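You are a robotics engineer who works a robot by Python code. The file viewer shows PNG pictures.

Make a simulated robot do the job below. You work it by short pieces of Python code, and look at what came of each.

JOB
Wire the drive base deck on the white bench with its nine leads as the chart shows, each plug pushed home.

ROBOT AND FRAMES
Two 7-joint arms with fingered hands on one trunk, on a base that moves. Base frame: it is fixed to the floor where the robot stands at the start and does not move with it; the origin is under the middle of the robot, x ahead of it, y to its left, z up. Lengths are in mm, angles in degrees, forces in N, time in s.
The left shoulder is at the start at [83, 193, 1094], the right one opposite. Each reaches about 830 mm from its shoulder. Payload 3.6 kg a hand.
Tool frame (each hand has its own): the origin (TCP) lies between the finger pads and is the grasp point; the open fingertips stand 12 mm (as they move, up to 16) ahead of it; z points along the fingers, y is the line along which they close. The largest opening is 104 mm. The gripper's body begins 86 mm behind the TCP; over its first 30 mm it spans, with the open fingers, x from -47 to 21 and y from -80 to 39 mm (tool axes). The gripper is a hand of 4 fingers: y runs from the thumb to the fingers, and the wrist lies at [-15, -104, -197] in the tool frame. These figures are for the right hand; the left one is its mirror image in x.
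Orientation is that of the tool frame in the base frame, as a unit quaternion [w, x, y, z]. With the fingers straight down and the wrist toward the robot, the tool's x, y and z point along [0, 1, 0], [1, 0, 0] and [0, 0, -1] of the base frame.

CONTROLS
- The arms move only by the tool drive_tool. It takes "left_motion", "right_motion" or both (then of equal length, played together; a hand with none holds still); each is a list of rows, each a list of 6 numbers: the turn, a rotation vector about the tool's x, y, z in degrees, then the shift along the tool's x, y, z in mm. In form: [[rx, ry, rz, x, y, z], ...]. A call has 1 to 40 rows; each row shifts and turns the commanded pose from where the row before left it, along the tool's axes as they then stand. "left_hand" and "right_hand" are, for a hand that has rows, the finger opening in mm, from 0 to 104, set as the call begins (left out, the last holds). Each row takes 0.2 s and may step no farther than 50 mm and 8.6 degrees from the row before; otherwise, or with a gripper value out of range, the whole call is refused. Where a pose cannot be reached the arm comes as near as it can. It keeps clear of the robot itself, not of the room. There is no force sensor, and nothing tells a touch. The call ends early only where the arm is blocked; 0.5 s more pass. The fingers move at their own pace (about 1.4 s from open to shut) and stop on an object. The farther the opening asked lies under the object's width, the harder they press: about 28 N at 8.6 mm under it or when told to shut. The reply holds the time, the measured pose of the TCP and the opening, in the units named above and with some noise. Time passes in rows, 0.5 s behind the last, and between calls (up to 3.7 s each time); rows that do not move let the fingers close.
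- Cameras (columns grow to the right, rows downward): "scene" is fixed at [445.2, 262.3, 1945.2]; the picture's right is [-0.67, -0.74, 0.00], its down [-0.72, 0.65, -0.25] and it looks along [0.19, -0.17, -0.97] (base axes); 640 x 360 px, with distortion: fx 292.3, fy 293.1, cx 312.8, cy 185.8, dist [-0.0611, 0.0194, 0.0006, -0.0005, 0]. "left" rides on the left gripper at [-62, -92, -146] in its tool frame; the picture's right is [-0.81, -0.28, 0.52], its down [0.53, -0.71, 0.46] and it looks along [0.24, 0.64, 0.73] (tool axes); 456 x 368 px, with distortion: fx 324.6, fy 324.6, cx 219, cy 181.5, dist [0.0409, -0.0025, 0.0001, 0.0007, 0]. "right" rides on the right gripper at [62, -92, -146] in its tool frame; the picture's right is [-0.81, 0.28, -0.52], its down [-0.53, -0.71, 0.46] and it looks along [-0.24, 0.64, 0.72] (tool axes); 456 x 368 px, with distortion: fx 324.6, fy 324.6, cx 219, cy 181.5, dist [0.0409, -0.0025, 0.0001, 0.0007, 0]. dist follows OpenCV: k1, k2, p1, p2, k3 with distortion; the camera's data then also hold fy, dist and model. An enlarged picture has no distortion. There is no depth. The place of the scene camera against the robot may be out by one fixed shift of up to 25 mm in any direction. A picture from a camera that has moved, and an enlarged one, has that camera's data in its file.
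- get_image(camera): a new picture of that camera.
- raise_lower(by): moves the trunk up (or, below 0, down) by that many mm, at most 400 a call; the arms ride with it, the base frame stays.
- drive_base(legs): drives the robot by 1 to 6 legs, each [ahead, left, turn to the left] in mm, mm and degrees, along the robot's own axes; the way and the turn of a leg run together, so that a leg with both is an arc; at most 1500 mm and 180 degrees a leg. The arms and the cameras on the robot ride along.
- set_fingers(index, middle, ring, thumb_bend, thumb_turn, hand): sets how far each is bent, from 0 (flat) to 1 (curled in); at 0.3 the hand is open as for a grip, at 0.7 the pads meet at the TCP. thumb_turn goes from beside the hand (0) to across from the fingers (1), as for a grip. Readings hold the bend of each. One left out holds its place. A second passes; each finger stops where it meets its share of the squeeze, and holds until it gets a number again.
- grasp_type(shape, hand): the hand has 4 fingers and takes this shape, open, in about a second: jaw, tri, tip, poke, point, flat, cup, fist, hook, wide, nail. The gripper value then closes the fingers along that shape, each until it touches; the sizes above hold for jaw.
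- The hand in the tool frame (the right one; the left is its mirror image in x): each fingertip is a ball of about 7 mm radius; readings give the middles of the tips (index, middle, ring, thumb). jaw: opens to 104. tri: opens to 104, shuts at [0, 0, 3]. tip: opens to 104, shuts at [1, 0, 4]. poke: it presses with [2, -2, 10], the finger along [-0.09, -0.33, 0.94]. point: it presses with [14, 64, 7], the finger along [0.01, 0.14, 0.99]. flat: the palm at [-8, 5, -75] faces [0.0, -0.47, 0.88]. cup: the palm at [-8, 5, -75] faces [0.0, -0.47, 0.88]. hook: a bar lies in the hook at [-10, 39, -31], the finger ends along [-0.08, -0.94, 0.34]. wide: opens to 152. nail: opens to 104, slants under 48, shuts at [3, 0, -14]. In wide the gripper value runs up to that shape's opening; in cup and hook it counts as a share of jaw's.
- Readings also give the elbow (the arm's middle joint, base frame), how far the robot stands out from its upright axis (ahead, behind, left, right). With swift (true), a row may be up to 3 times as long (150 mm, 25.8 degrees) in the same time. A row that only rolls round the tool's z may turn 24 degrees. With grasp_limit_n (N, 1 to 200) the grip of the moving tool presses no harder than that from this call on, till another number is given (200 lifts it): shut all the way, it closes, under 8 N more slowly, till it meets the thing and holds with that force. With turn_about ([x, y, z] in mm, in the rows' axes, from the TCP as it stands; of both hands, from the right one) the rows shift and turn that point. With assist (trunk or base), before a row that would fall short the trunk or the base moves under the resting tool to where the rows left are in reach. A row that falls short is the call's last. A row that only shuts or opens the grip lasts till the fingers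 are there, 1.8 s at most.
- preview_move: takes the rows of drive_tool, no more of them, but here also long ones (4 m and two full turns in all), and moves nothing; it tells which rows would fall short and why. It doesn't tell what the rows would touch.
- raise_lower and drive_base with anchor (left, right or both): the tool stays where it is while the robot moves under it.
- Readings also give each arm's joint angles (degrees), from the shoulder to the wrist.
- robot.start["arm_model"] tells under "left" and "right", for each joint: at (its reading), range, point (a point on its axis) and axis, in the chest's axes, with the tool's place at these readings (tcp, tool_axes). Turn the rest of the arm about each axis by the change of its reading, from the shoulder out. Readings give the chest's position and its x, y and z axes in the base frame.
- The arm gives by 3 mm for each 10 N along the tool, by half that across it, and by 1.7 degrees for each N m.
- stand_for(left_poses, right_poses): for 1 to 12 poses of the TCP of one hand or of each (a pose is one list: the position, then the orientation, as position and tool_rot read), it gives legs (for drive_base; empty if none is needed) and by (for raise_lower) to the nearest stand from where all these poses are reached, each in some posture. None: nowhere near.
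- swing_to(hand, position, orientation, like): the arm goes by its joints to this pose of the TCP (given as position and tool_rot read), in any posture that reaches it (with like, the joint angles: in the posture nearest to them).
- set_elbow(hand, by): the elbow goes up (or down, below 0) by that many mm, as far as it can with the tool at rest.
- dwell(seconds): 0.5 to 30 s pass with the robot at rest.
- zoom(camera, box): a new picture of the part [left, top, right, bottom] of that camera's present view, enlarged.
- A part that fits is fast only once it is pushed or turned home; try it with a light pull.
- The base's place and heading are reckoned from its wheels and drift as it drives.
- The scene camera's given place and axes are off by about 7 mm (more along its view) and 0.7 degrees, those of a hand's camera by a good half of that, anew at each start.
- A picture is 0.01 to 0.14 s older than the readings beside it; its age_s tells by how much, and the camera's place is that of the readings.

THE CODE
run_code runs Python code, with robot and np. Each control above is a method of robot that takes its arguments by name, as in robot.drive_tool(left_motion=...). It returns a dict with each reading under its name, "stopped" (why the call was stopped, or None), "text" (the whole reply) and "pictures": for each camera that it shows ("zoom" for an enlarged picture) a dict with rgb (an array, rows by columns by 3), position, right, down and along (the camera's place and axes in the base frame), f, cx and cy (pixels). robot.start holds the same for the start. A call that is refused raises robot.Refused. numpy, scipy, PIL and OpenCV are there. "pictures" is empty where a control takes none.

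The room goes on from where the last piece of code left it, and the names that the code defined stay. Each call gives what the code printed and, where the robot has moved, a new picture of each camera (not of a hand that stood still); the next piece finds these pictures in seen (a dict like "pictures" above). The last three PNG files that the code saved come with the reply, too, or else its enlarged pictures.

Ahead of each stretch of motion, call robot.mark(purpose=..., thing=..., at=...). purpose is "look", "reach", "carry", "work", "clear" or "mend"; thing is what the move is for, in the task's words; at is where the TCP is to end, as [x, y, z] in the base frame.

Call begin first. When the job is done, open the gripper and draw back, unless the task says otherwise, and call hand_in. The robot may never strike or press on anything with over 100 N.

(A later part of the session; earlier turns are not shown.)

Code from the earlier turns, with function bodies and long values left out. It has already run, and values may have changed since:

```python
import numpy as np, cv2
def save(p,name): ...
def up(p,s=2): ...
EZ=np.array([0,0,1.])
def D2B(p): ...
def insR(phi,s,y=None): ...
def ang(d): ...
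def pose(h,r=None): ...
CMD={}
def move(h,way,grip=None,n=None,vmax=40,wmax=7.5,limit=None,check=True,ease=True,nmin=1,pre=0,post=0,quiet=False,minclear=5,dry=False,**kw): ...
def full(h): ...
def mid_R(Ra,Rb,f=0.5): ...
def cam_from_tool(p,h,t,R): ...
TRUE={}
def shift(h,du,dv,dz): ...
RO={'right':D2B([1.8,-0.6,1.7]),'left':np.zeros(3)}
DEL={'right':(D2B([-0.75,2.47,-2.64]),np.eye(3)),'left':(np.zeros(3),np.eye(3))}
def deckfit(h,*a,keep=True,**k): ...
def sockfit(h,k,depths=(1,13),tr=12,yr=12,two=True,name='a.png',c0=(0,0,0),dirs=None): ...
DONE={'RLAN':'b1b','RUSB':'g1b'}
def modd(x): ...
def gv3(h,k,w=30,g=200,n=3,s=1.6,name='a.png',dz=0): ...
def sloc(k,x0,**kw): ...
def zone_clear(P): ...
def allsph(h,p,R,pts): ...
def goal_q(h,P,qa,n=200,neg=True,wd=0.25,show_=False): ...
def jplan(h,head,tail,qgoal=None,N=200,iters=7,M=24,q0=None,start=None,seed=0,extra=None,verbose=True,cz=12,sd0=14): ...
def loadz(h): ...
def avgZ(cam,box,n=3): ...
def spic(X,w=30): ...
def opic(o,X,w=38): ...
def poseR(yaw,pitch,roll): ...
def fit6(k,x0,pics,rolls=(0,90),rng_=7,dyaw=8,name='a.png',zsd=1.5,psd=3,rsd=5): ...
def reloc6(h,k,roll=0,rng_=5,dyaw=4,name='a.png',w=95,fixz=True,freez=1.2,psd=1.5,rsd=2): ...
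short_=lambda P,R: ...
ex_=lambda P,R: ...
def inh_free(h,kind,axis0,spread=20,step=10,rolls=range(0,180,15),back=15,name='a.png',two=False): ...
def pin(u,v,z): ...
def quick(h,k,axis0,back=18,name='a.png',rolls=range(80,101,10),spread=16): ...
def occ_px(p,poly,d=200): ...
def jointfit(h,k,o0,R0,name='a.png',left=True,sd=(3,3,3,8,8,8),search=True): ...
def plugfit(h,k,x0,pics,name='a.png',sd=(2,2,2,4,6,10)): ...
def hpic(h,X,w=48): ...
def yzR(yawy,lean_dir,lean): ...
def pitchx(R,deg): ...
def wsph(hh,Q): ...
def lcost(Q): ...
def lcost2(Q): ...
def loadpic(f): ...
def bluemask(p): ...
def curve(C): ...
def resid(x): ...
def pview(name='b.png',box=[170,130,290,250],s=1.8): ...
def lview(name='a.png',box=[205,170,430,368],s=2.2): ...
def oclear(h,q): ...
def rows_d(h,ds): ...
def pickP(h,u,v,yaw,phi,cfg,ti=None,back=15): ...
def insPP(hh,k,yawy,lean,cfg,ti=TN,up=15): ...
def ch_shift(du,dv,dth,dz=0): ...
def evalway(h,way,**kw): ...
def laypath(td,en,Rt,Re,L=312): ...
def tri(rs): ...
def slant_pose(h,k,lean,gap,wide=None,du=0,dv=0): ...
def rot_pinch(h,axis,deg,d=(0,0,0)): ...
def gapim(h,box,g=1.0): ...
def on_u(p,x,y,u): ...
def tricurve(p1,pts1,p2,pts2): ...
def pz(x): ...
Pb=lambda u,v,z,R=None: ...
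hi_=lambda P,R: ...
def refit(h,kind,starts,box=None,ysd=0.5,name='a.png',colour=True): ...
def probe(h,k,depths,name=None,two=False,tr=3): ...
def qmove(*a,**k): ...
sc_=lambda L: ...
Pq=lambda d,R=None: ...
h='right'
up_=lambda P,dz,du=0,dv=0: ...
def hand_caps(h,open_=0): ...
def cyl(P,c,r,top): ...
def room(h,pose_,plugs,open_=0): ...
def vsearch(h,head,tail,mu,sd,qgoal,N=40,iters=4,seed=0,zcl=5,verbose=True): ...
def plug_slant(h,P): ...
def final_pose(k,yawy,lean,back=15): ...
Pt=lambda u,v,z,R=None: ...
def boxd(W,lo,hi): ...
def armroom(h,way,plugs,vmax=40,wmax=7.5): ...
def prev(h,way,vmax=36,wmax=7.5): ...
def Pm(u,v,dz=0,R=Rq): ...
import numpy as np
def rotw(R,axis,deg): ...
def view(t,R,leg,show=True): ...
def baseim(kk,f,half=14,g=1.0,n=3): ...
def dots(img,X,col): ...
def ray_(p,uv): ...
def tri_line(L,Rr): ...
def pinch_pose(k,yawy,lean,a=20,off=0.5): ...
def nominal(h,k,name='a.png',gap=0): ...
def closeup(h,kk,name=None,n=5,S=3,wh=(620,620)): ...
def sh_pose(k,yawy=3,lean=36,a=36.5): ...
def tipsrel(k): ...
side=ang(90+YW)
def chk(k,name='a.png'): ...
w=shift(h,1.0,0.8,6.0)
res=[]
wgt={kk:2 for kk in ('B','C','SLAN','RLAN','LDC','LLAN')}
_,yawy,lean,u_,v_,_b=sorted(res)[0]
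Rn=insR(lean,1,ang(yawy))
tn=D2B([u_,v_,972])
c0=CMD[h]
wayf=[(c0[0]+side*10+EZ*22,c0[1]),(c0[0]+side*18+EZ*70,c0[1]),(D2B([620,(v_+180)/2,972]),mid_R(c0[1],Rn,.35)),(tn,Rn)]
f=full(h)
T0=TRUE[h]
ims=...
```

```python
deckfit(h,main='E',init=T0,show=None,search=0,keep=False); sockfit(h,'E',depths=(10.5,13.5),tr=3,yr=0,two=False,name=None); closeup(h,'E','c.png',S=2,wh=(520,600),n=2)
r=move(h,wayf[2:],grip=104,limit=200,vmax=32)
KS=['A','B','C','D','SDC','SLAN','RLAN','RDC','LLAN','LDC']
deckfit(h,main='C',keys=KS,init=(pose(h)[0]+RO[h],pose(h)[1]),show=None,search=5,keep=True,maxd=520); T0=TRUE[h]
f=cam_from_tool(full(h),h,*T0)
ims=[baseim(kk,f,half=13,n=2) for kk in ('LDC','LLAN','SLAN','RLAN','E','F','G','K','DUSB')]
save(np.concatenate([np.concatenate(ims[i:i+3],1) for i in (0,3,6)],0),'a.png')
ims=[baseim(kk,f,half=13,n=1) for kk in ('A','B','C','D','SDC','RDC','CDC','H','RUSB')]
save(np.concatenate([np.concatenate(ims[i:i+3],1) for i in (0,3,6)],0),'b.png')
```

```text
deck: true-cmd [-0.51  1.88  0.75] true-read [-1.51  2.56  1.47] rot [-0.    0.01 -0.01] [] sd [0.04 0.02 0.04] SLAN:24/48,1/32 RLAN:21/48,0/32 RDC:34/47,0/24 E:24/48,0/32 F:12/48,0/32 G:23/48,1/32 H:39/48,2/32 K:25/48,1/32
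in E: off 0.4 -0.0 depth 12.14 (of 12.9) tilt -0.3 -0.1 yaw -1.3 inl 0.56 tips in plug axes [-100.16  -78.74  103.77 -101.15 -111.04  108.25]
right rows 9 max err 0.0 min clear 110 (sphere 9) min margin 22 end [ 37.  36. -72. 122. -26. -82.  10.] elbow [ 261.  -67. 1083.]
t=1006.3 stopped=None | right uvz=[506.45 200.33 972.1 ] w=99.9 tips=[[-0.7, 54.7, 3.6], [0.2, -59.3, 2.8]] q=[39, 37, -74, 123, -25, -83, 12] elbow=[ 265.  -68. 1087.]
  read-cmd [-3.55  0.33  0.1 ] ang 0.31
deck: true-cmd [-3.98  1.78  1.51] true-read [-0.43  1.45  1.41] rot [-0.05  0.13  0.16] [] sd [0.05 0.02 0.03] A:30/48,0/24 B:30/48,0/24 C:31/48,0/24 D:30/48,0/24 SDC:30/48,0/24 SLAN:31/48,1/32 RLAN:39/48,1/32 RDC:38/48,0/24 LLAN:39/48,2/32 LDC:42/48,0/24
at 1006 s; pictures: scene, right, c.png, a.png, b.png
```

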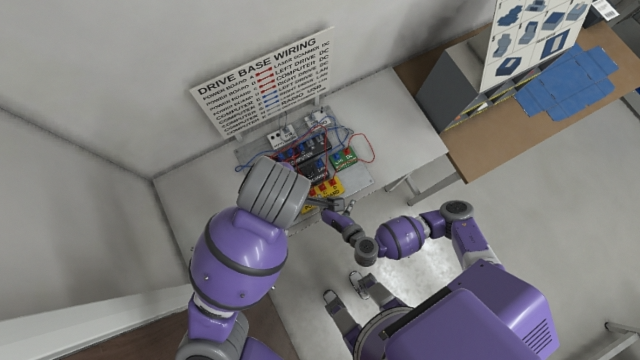

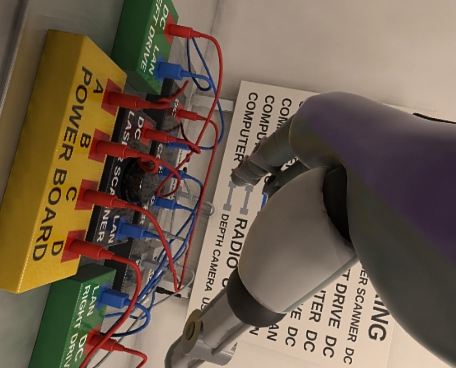

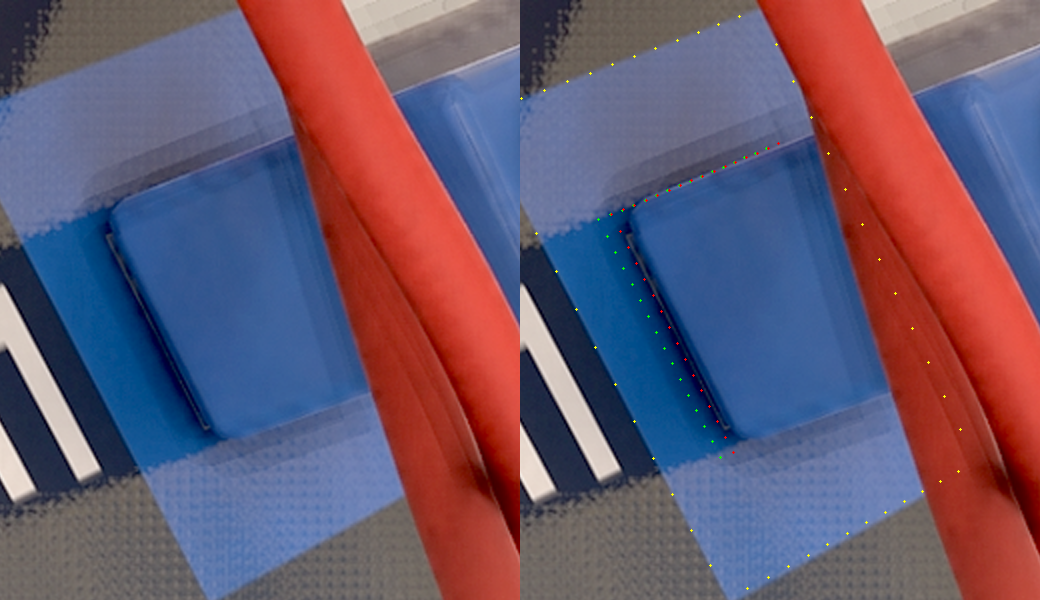

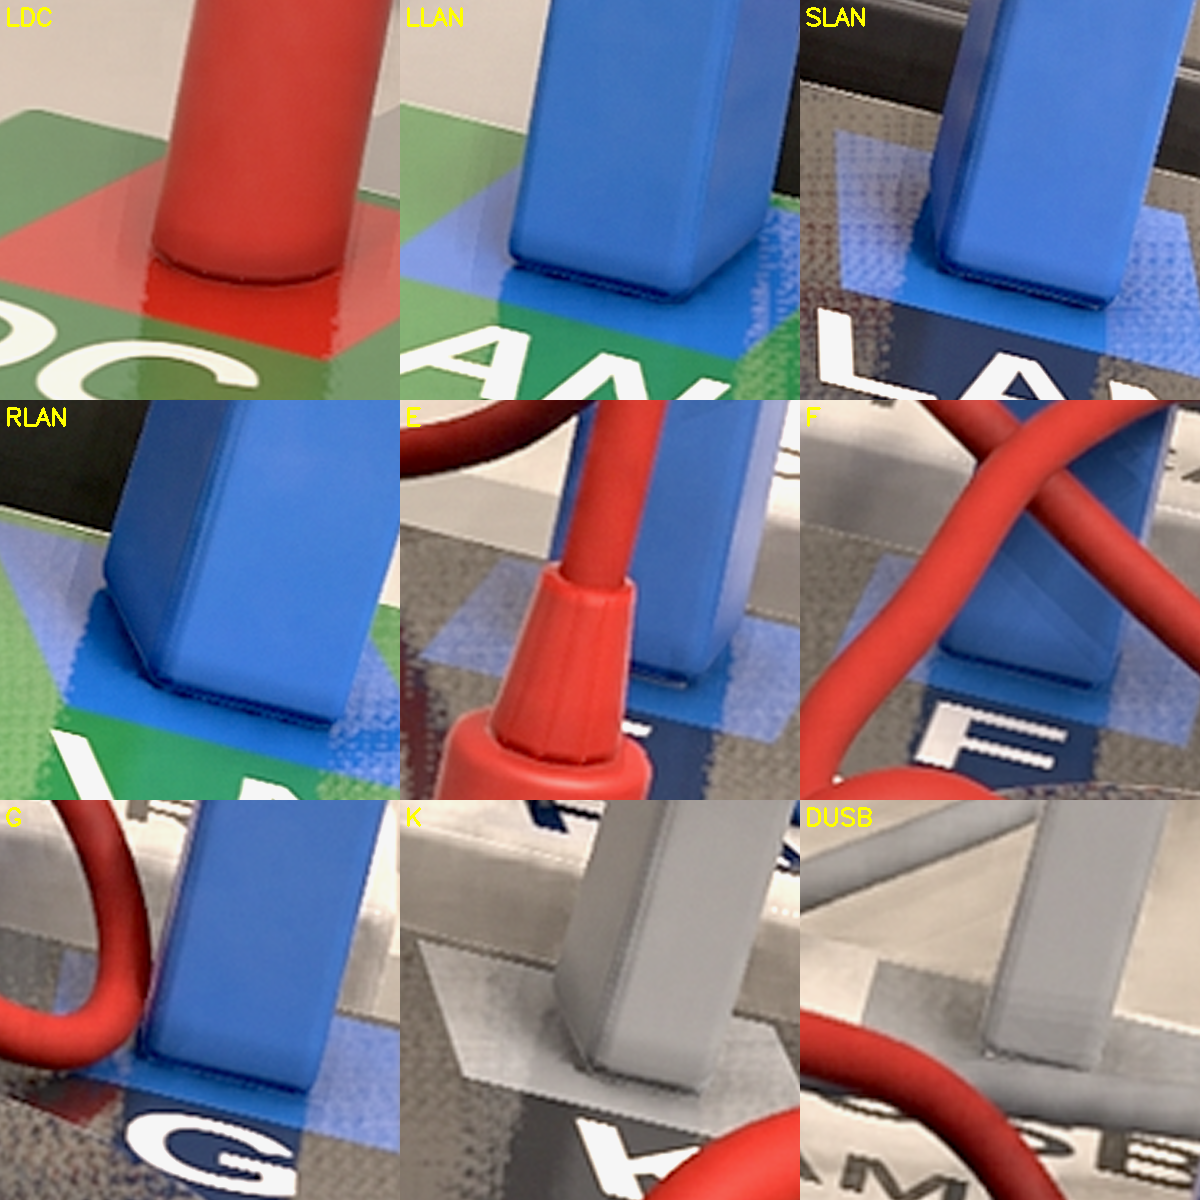

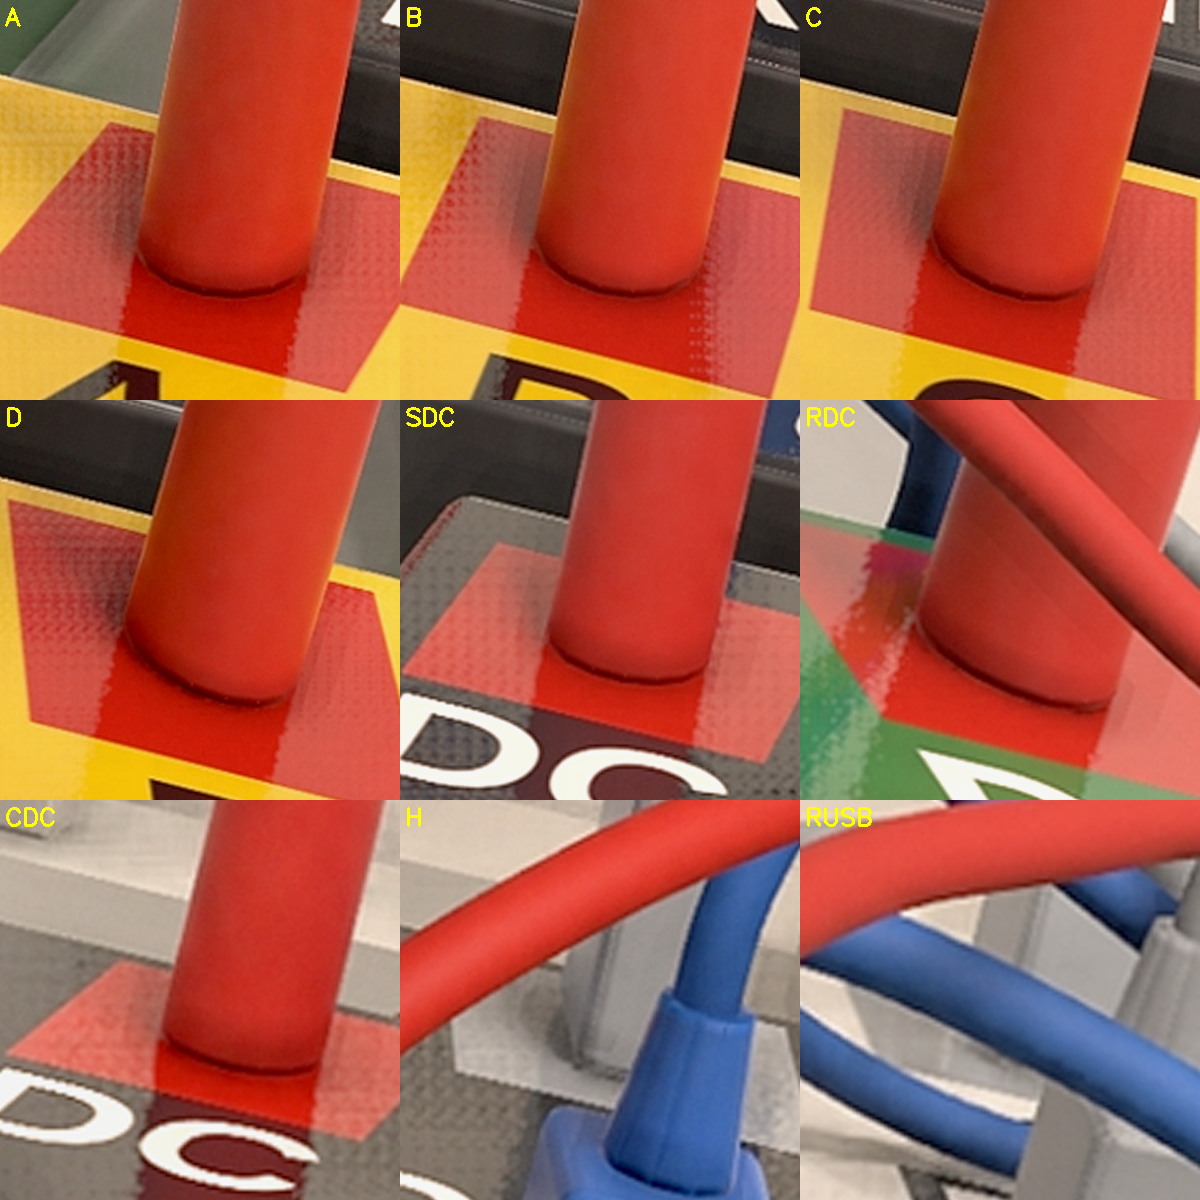

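```python
ims=[]
for kk in ('E','G','LLAN'):
    deckfit(h,main=kk,keys=['E','F','G','CDC','SDC','SLAN','LLAN','B'],init=T0,show=None,search=0,keep=False,maxd=560)
    ims.append(closeup(h,kk,None,S=4,wh=(480,420),n=4))
TRUE[h]=T0
save(np.concatenate(ims,0),'a.png')
```

```text
deck: true-cmd [-3.84  2.02  1.39] true-read [-0.3   1.68  1.29] rot [-0.02 -0.01 -0.03] [] sd [0.08 0.03 0.03] E:35/48,7/32 F:31/48,0/32 G:33/48,1/32 CDC:43/48,3/24 SDC:30/48,0/24 SLAN:33/48,1/32 LLAN:39/48,2/32 B:30/48,0/24
deck: true-cmd [-3.84  2.    1.37] true-read [-0.29  1.67  1.27] rot [-0.02 -0.02 -0.03] [] sd [0.09 0.03 0.04] E:37/48,7/32 F:31/48,1/32 G:33/48,0/32 CDC:43/48,3/24 SDC:30/48,0/24 SLAN:31/48,1/32 LLAN:39/48,2/32 B:30/48,0/24
deck: true-cmd [-3.85  2.    1.39] true-read [-0.3   1.67  1.29] rot [-0.02 -0.01 -0.03] [] sd [0.07 0.02 0.03] E:36/48,7/32 F:29/48,0/32 G:33/48,0/32 CDC:43/48,1/24 SDC:30/48,0/24 SLAN:33/48,1/32 LLAN:39/48,3/32 B:30/48,0/24
at 1006 s; pictures: a.png
```

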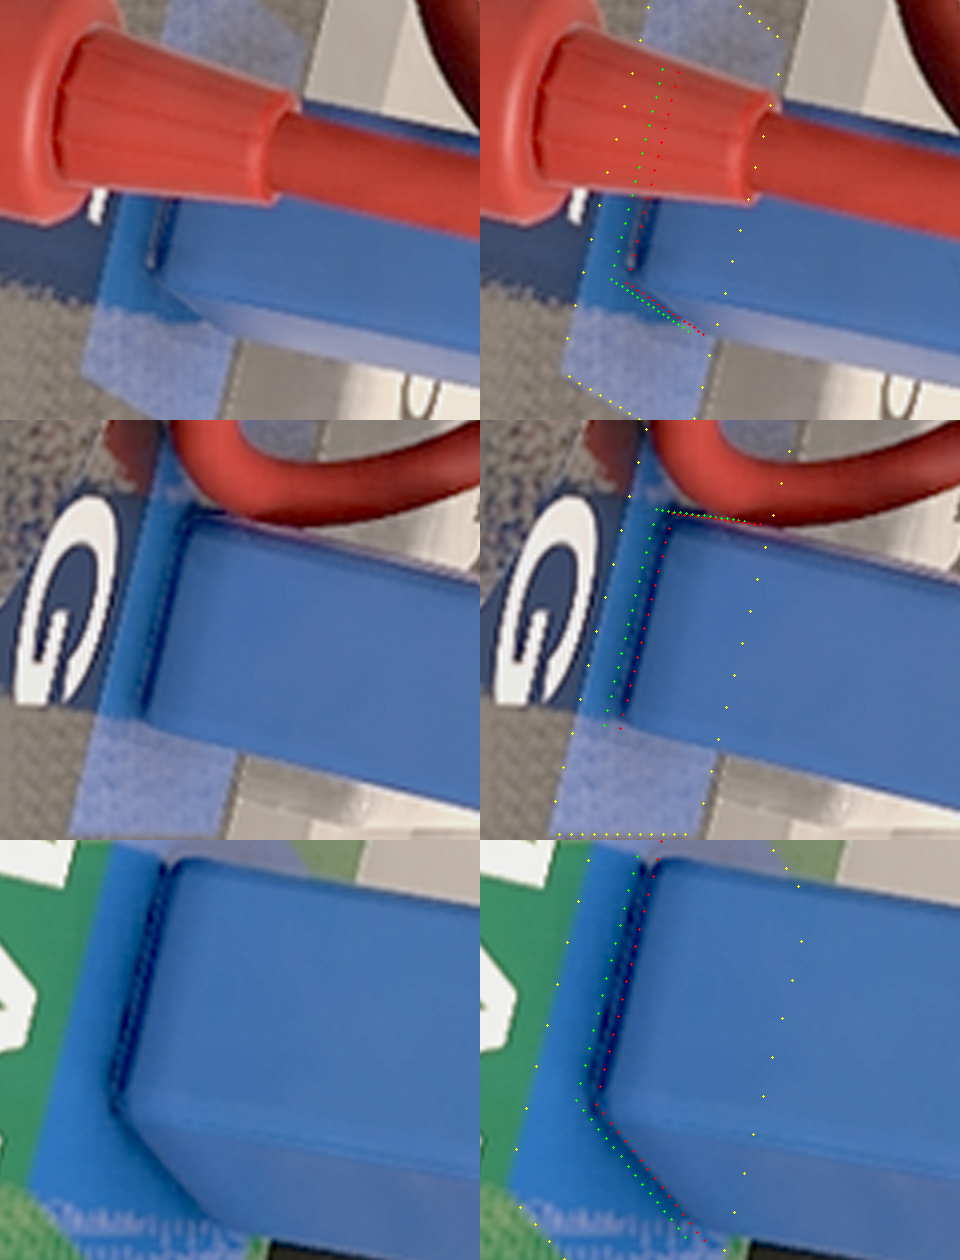

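```python
lview('a.png',[205,0,400,157],2.6)
lview('b.png',[195,75,390,232],2.6)
pview('c.png',[175,15,375,140],1.9)
```

```text
at 1006 s; pictures: a.png, b.png, c.png
```

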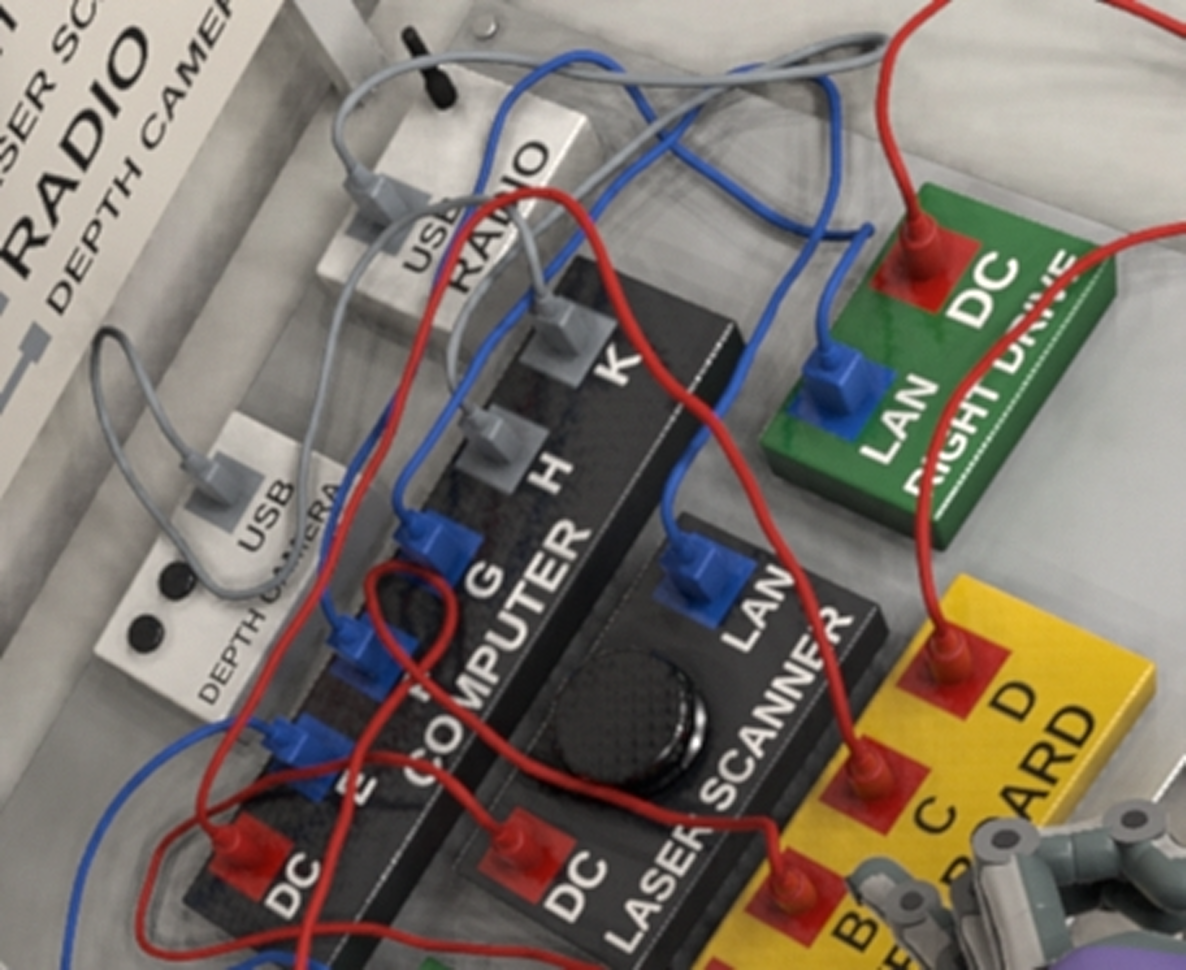

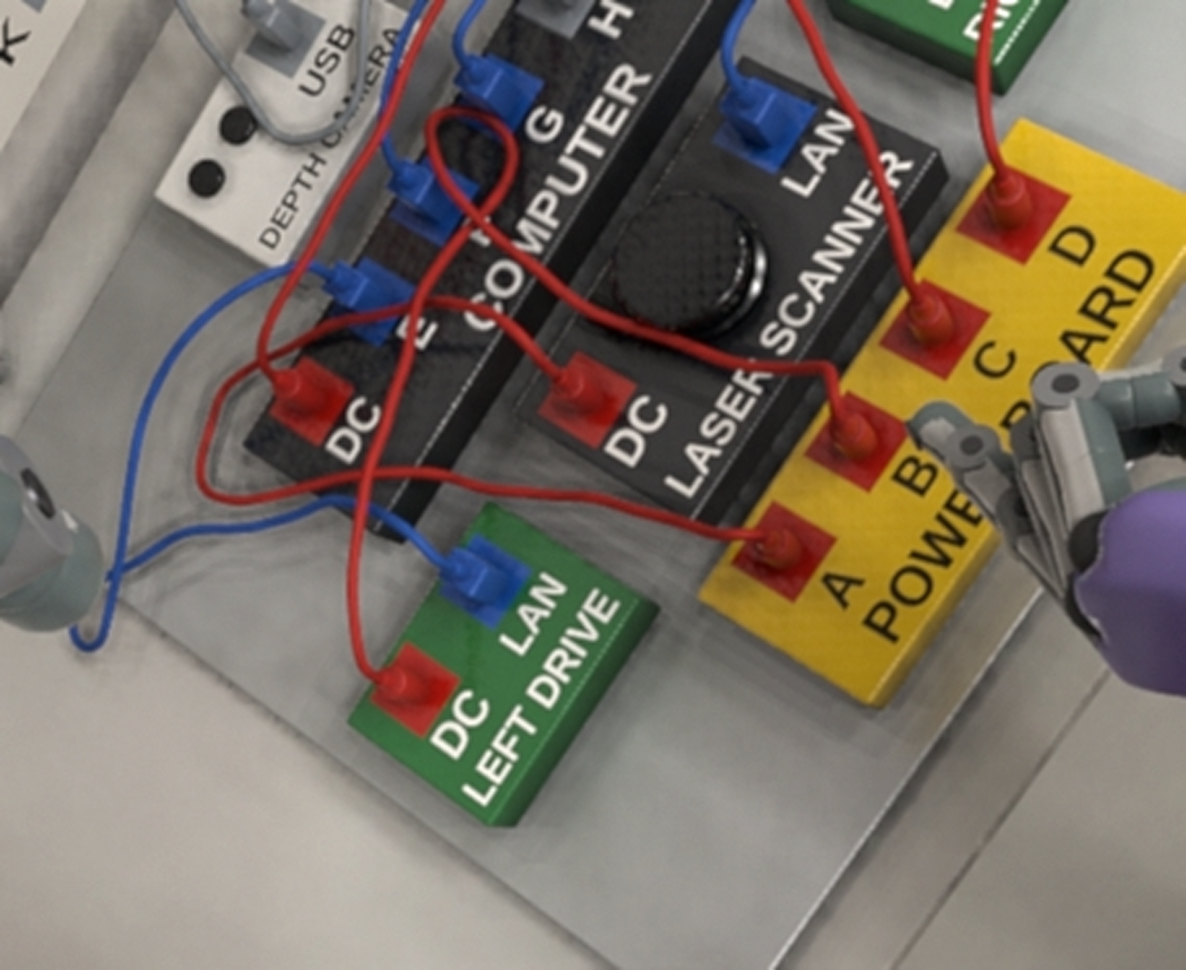

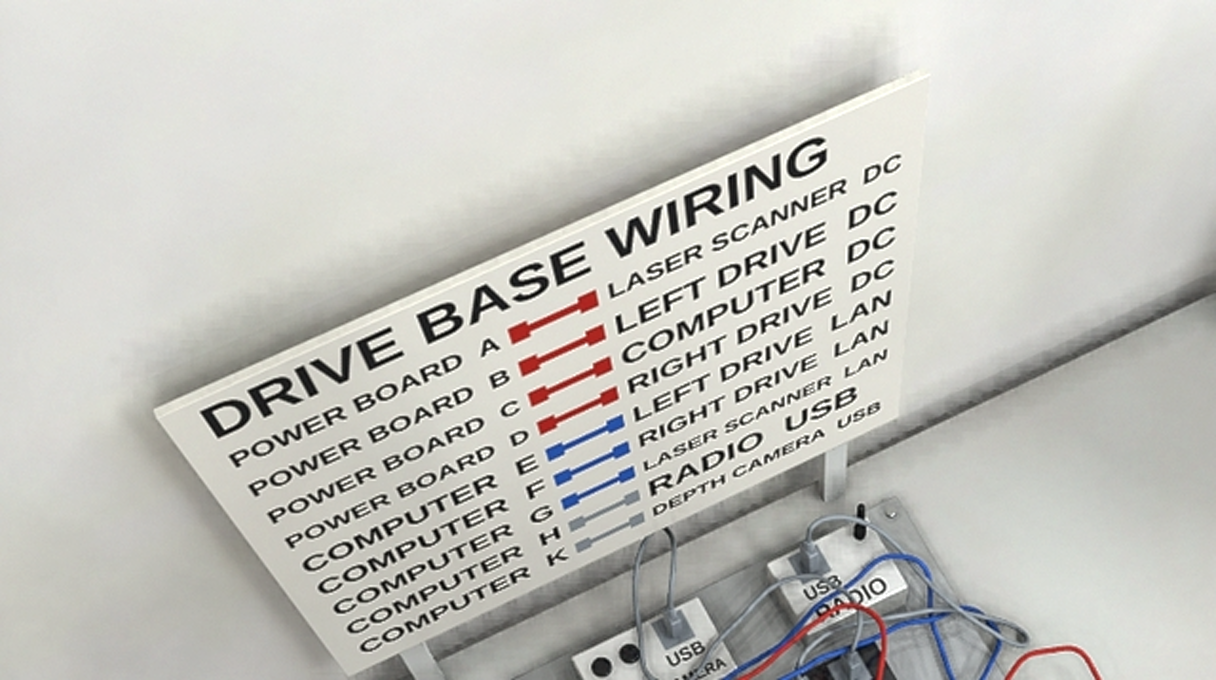

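Request:
hand_in()

```text
Handed in.
```

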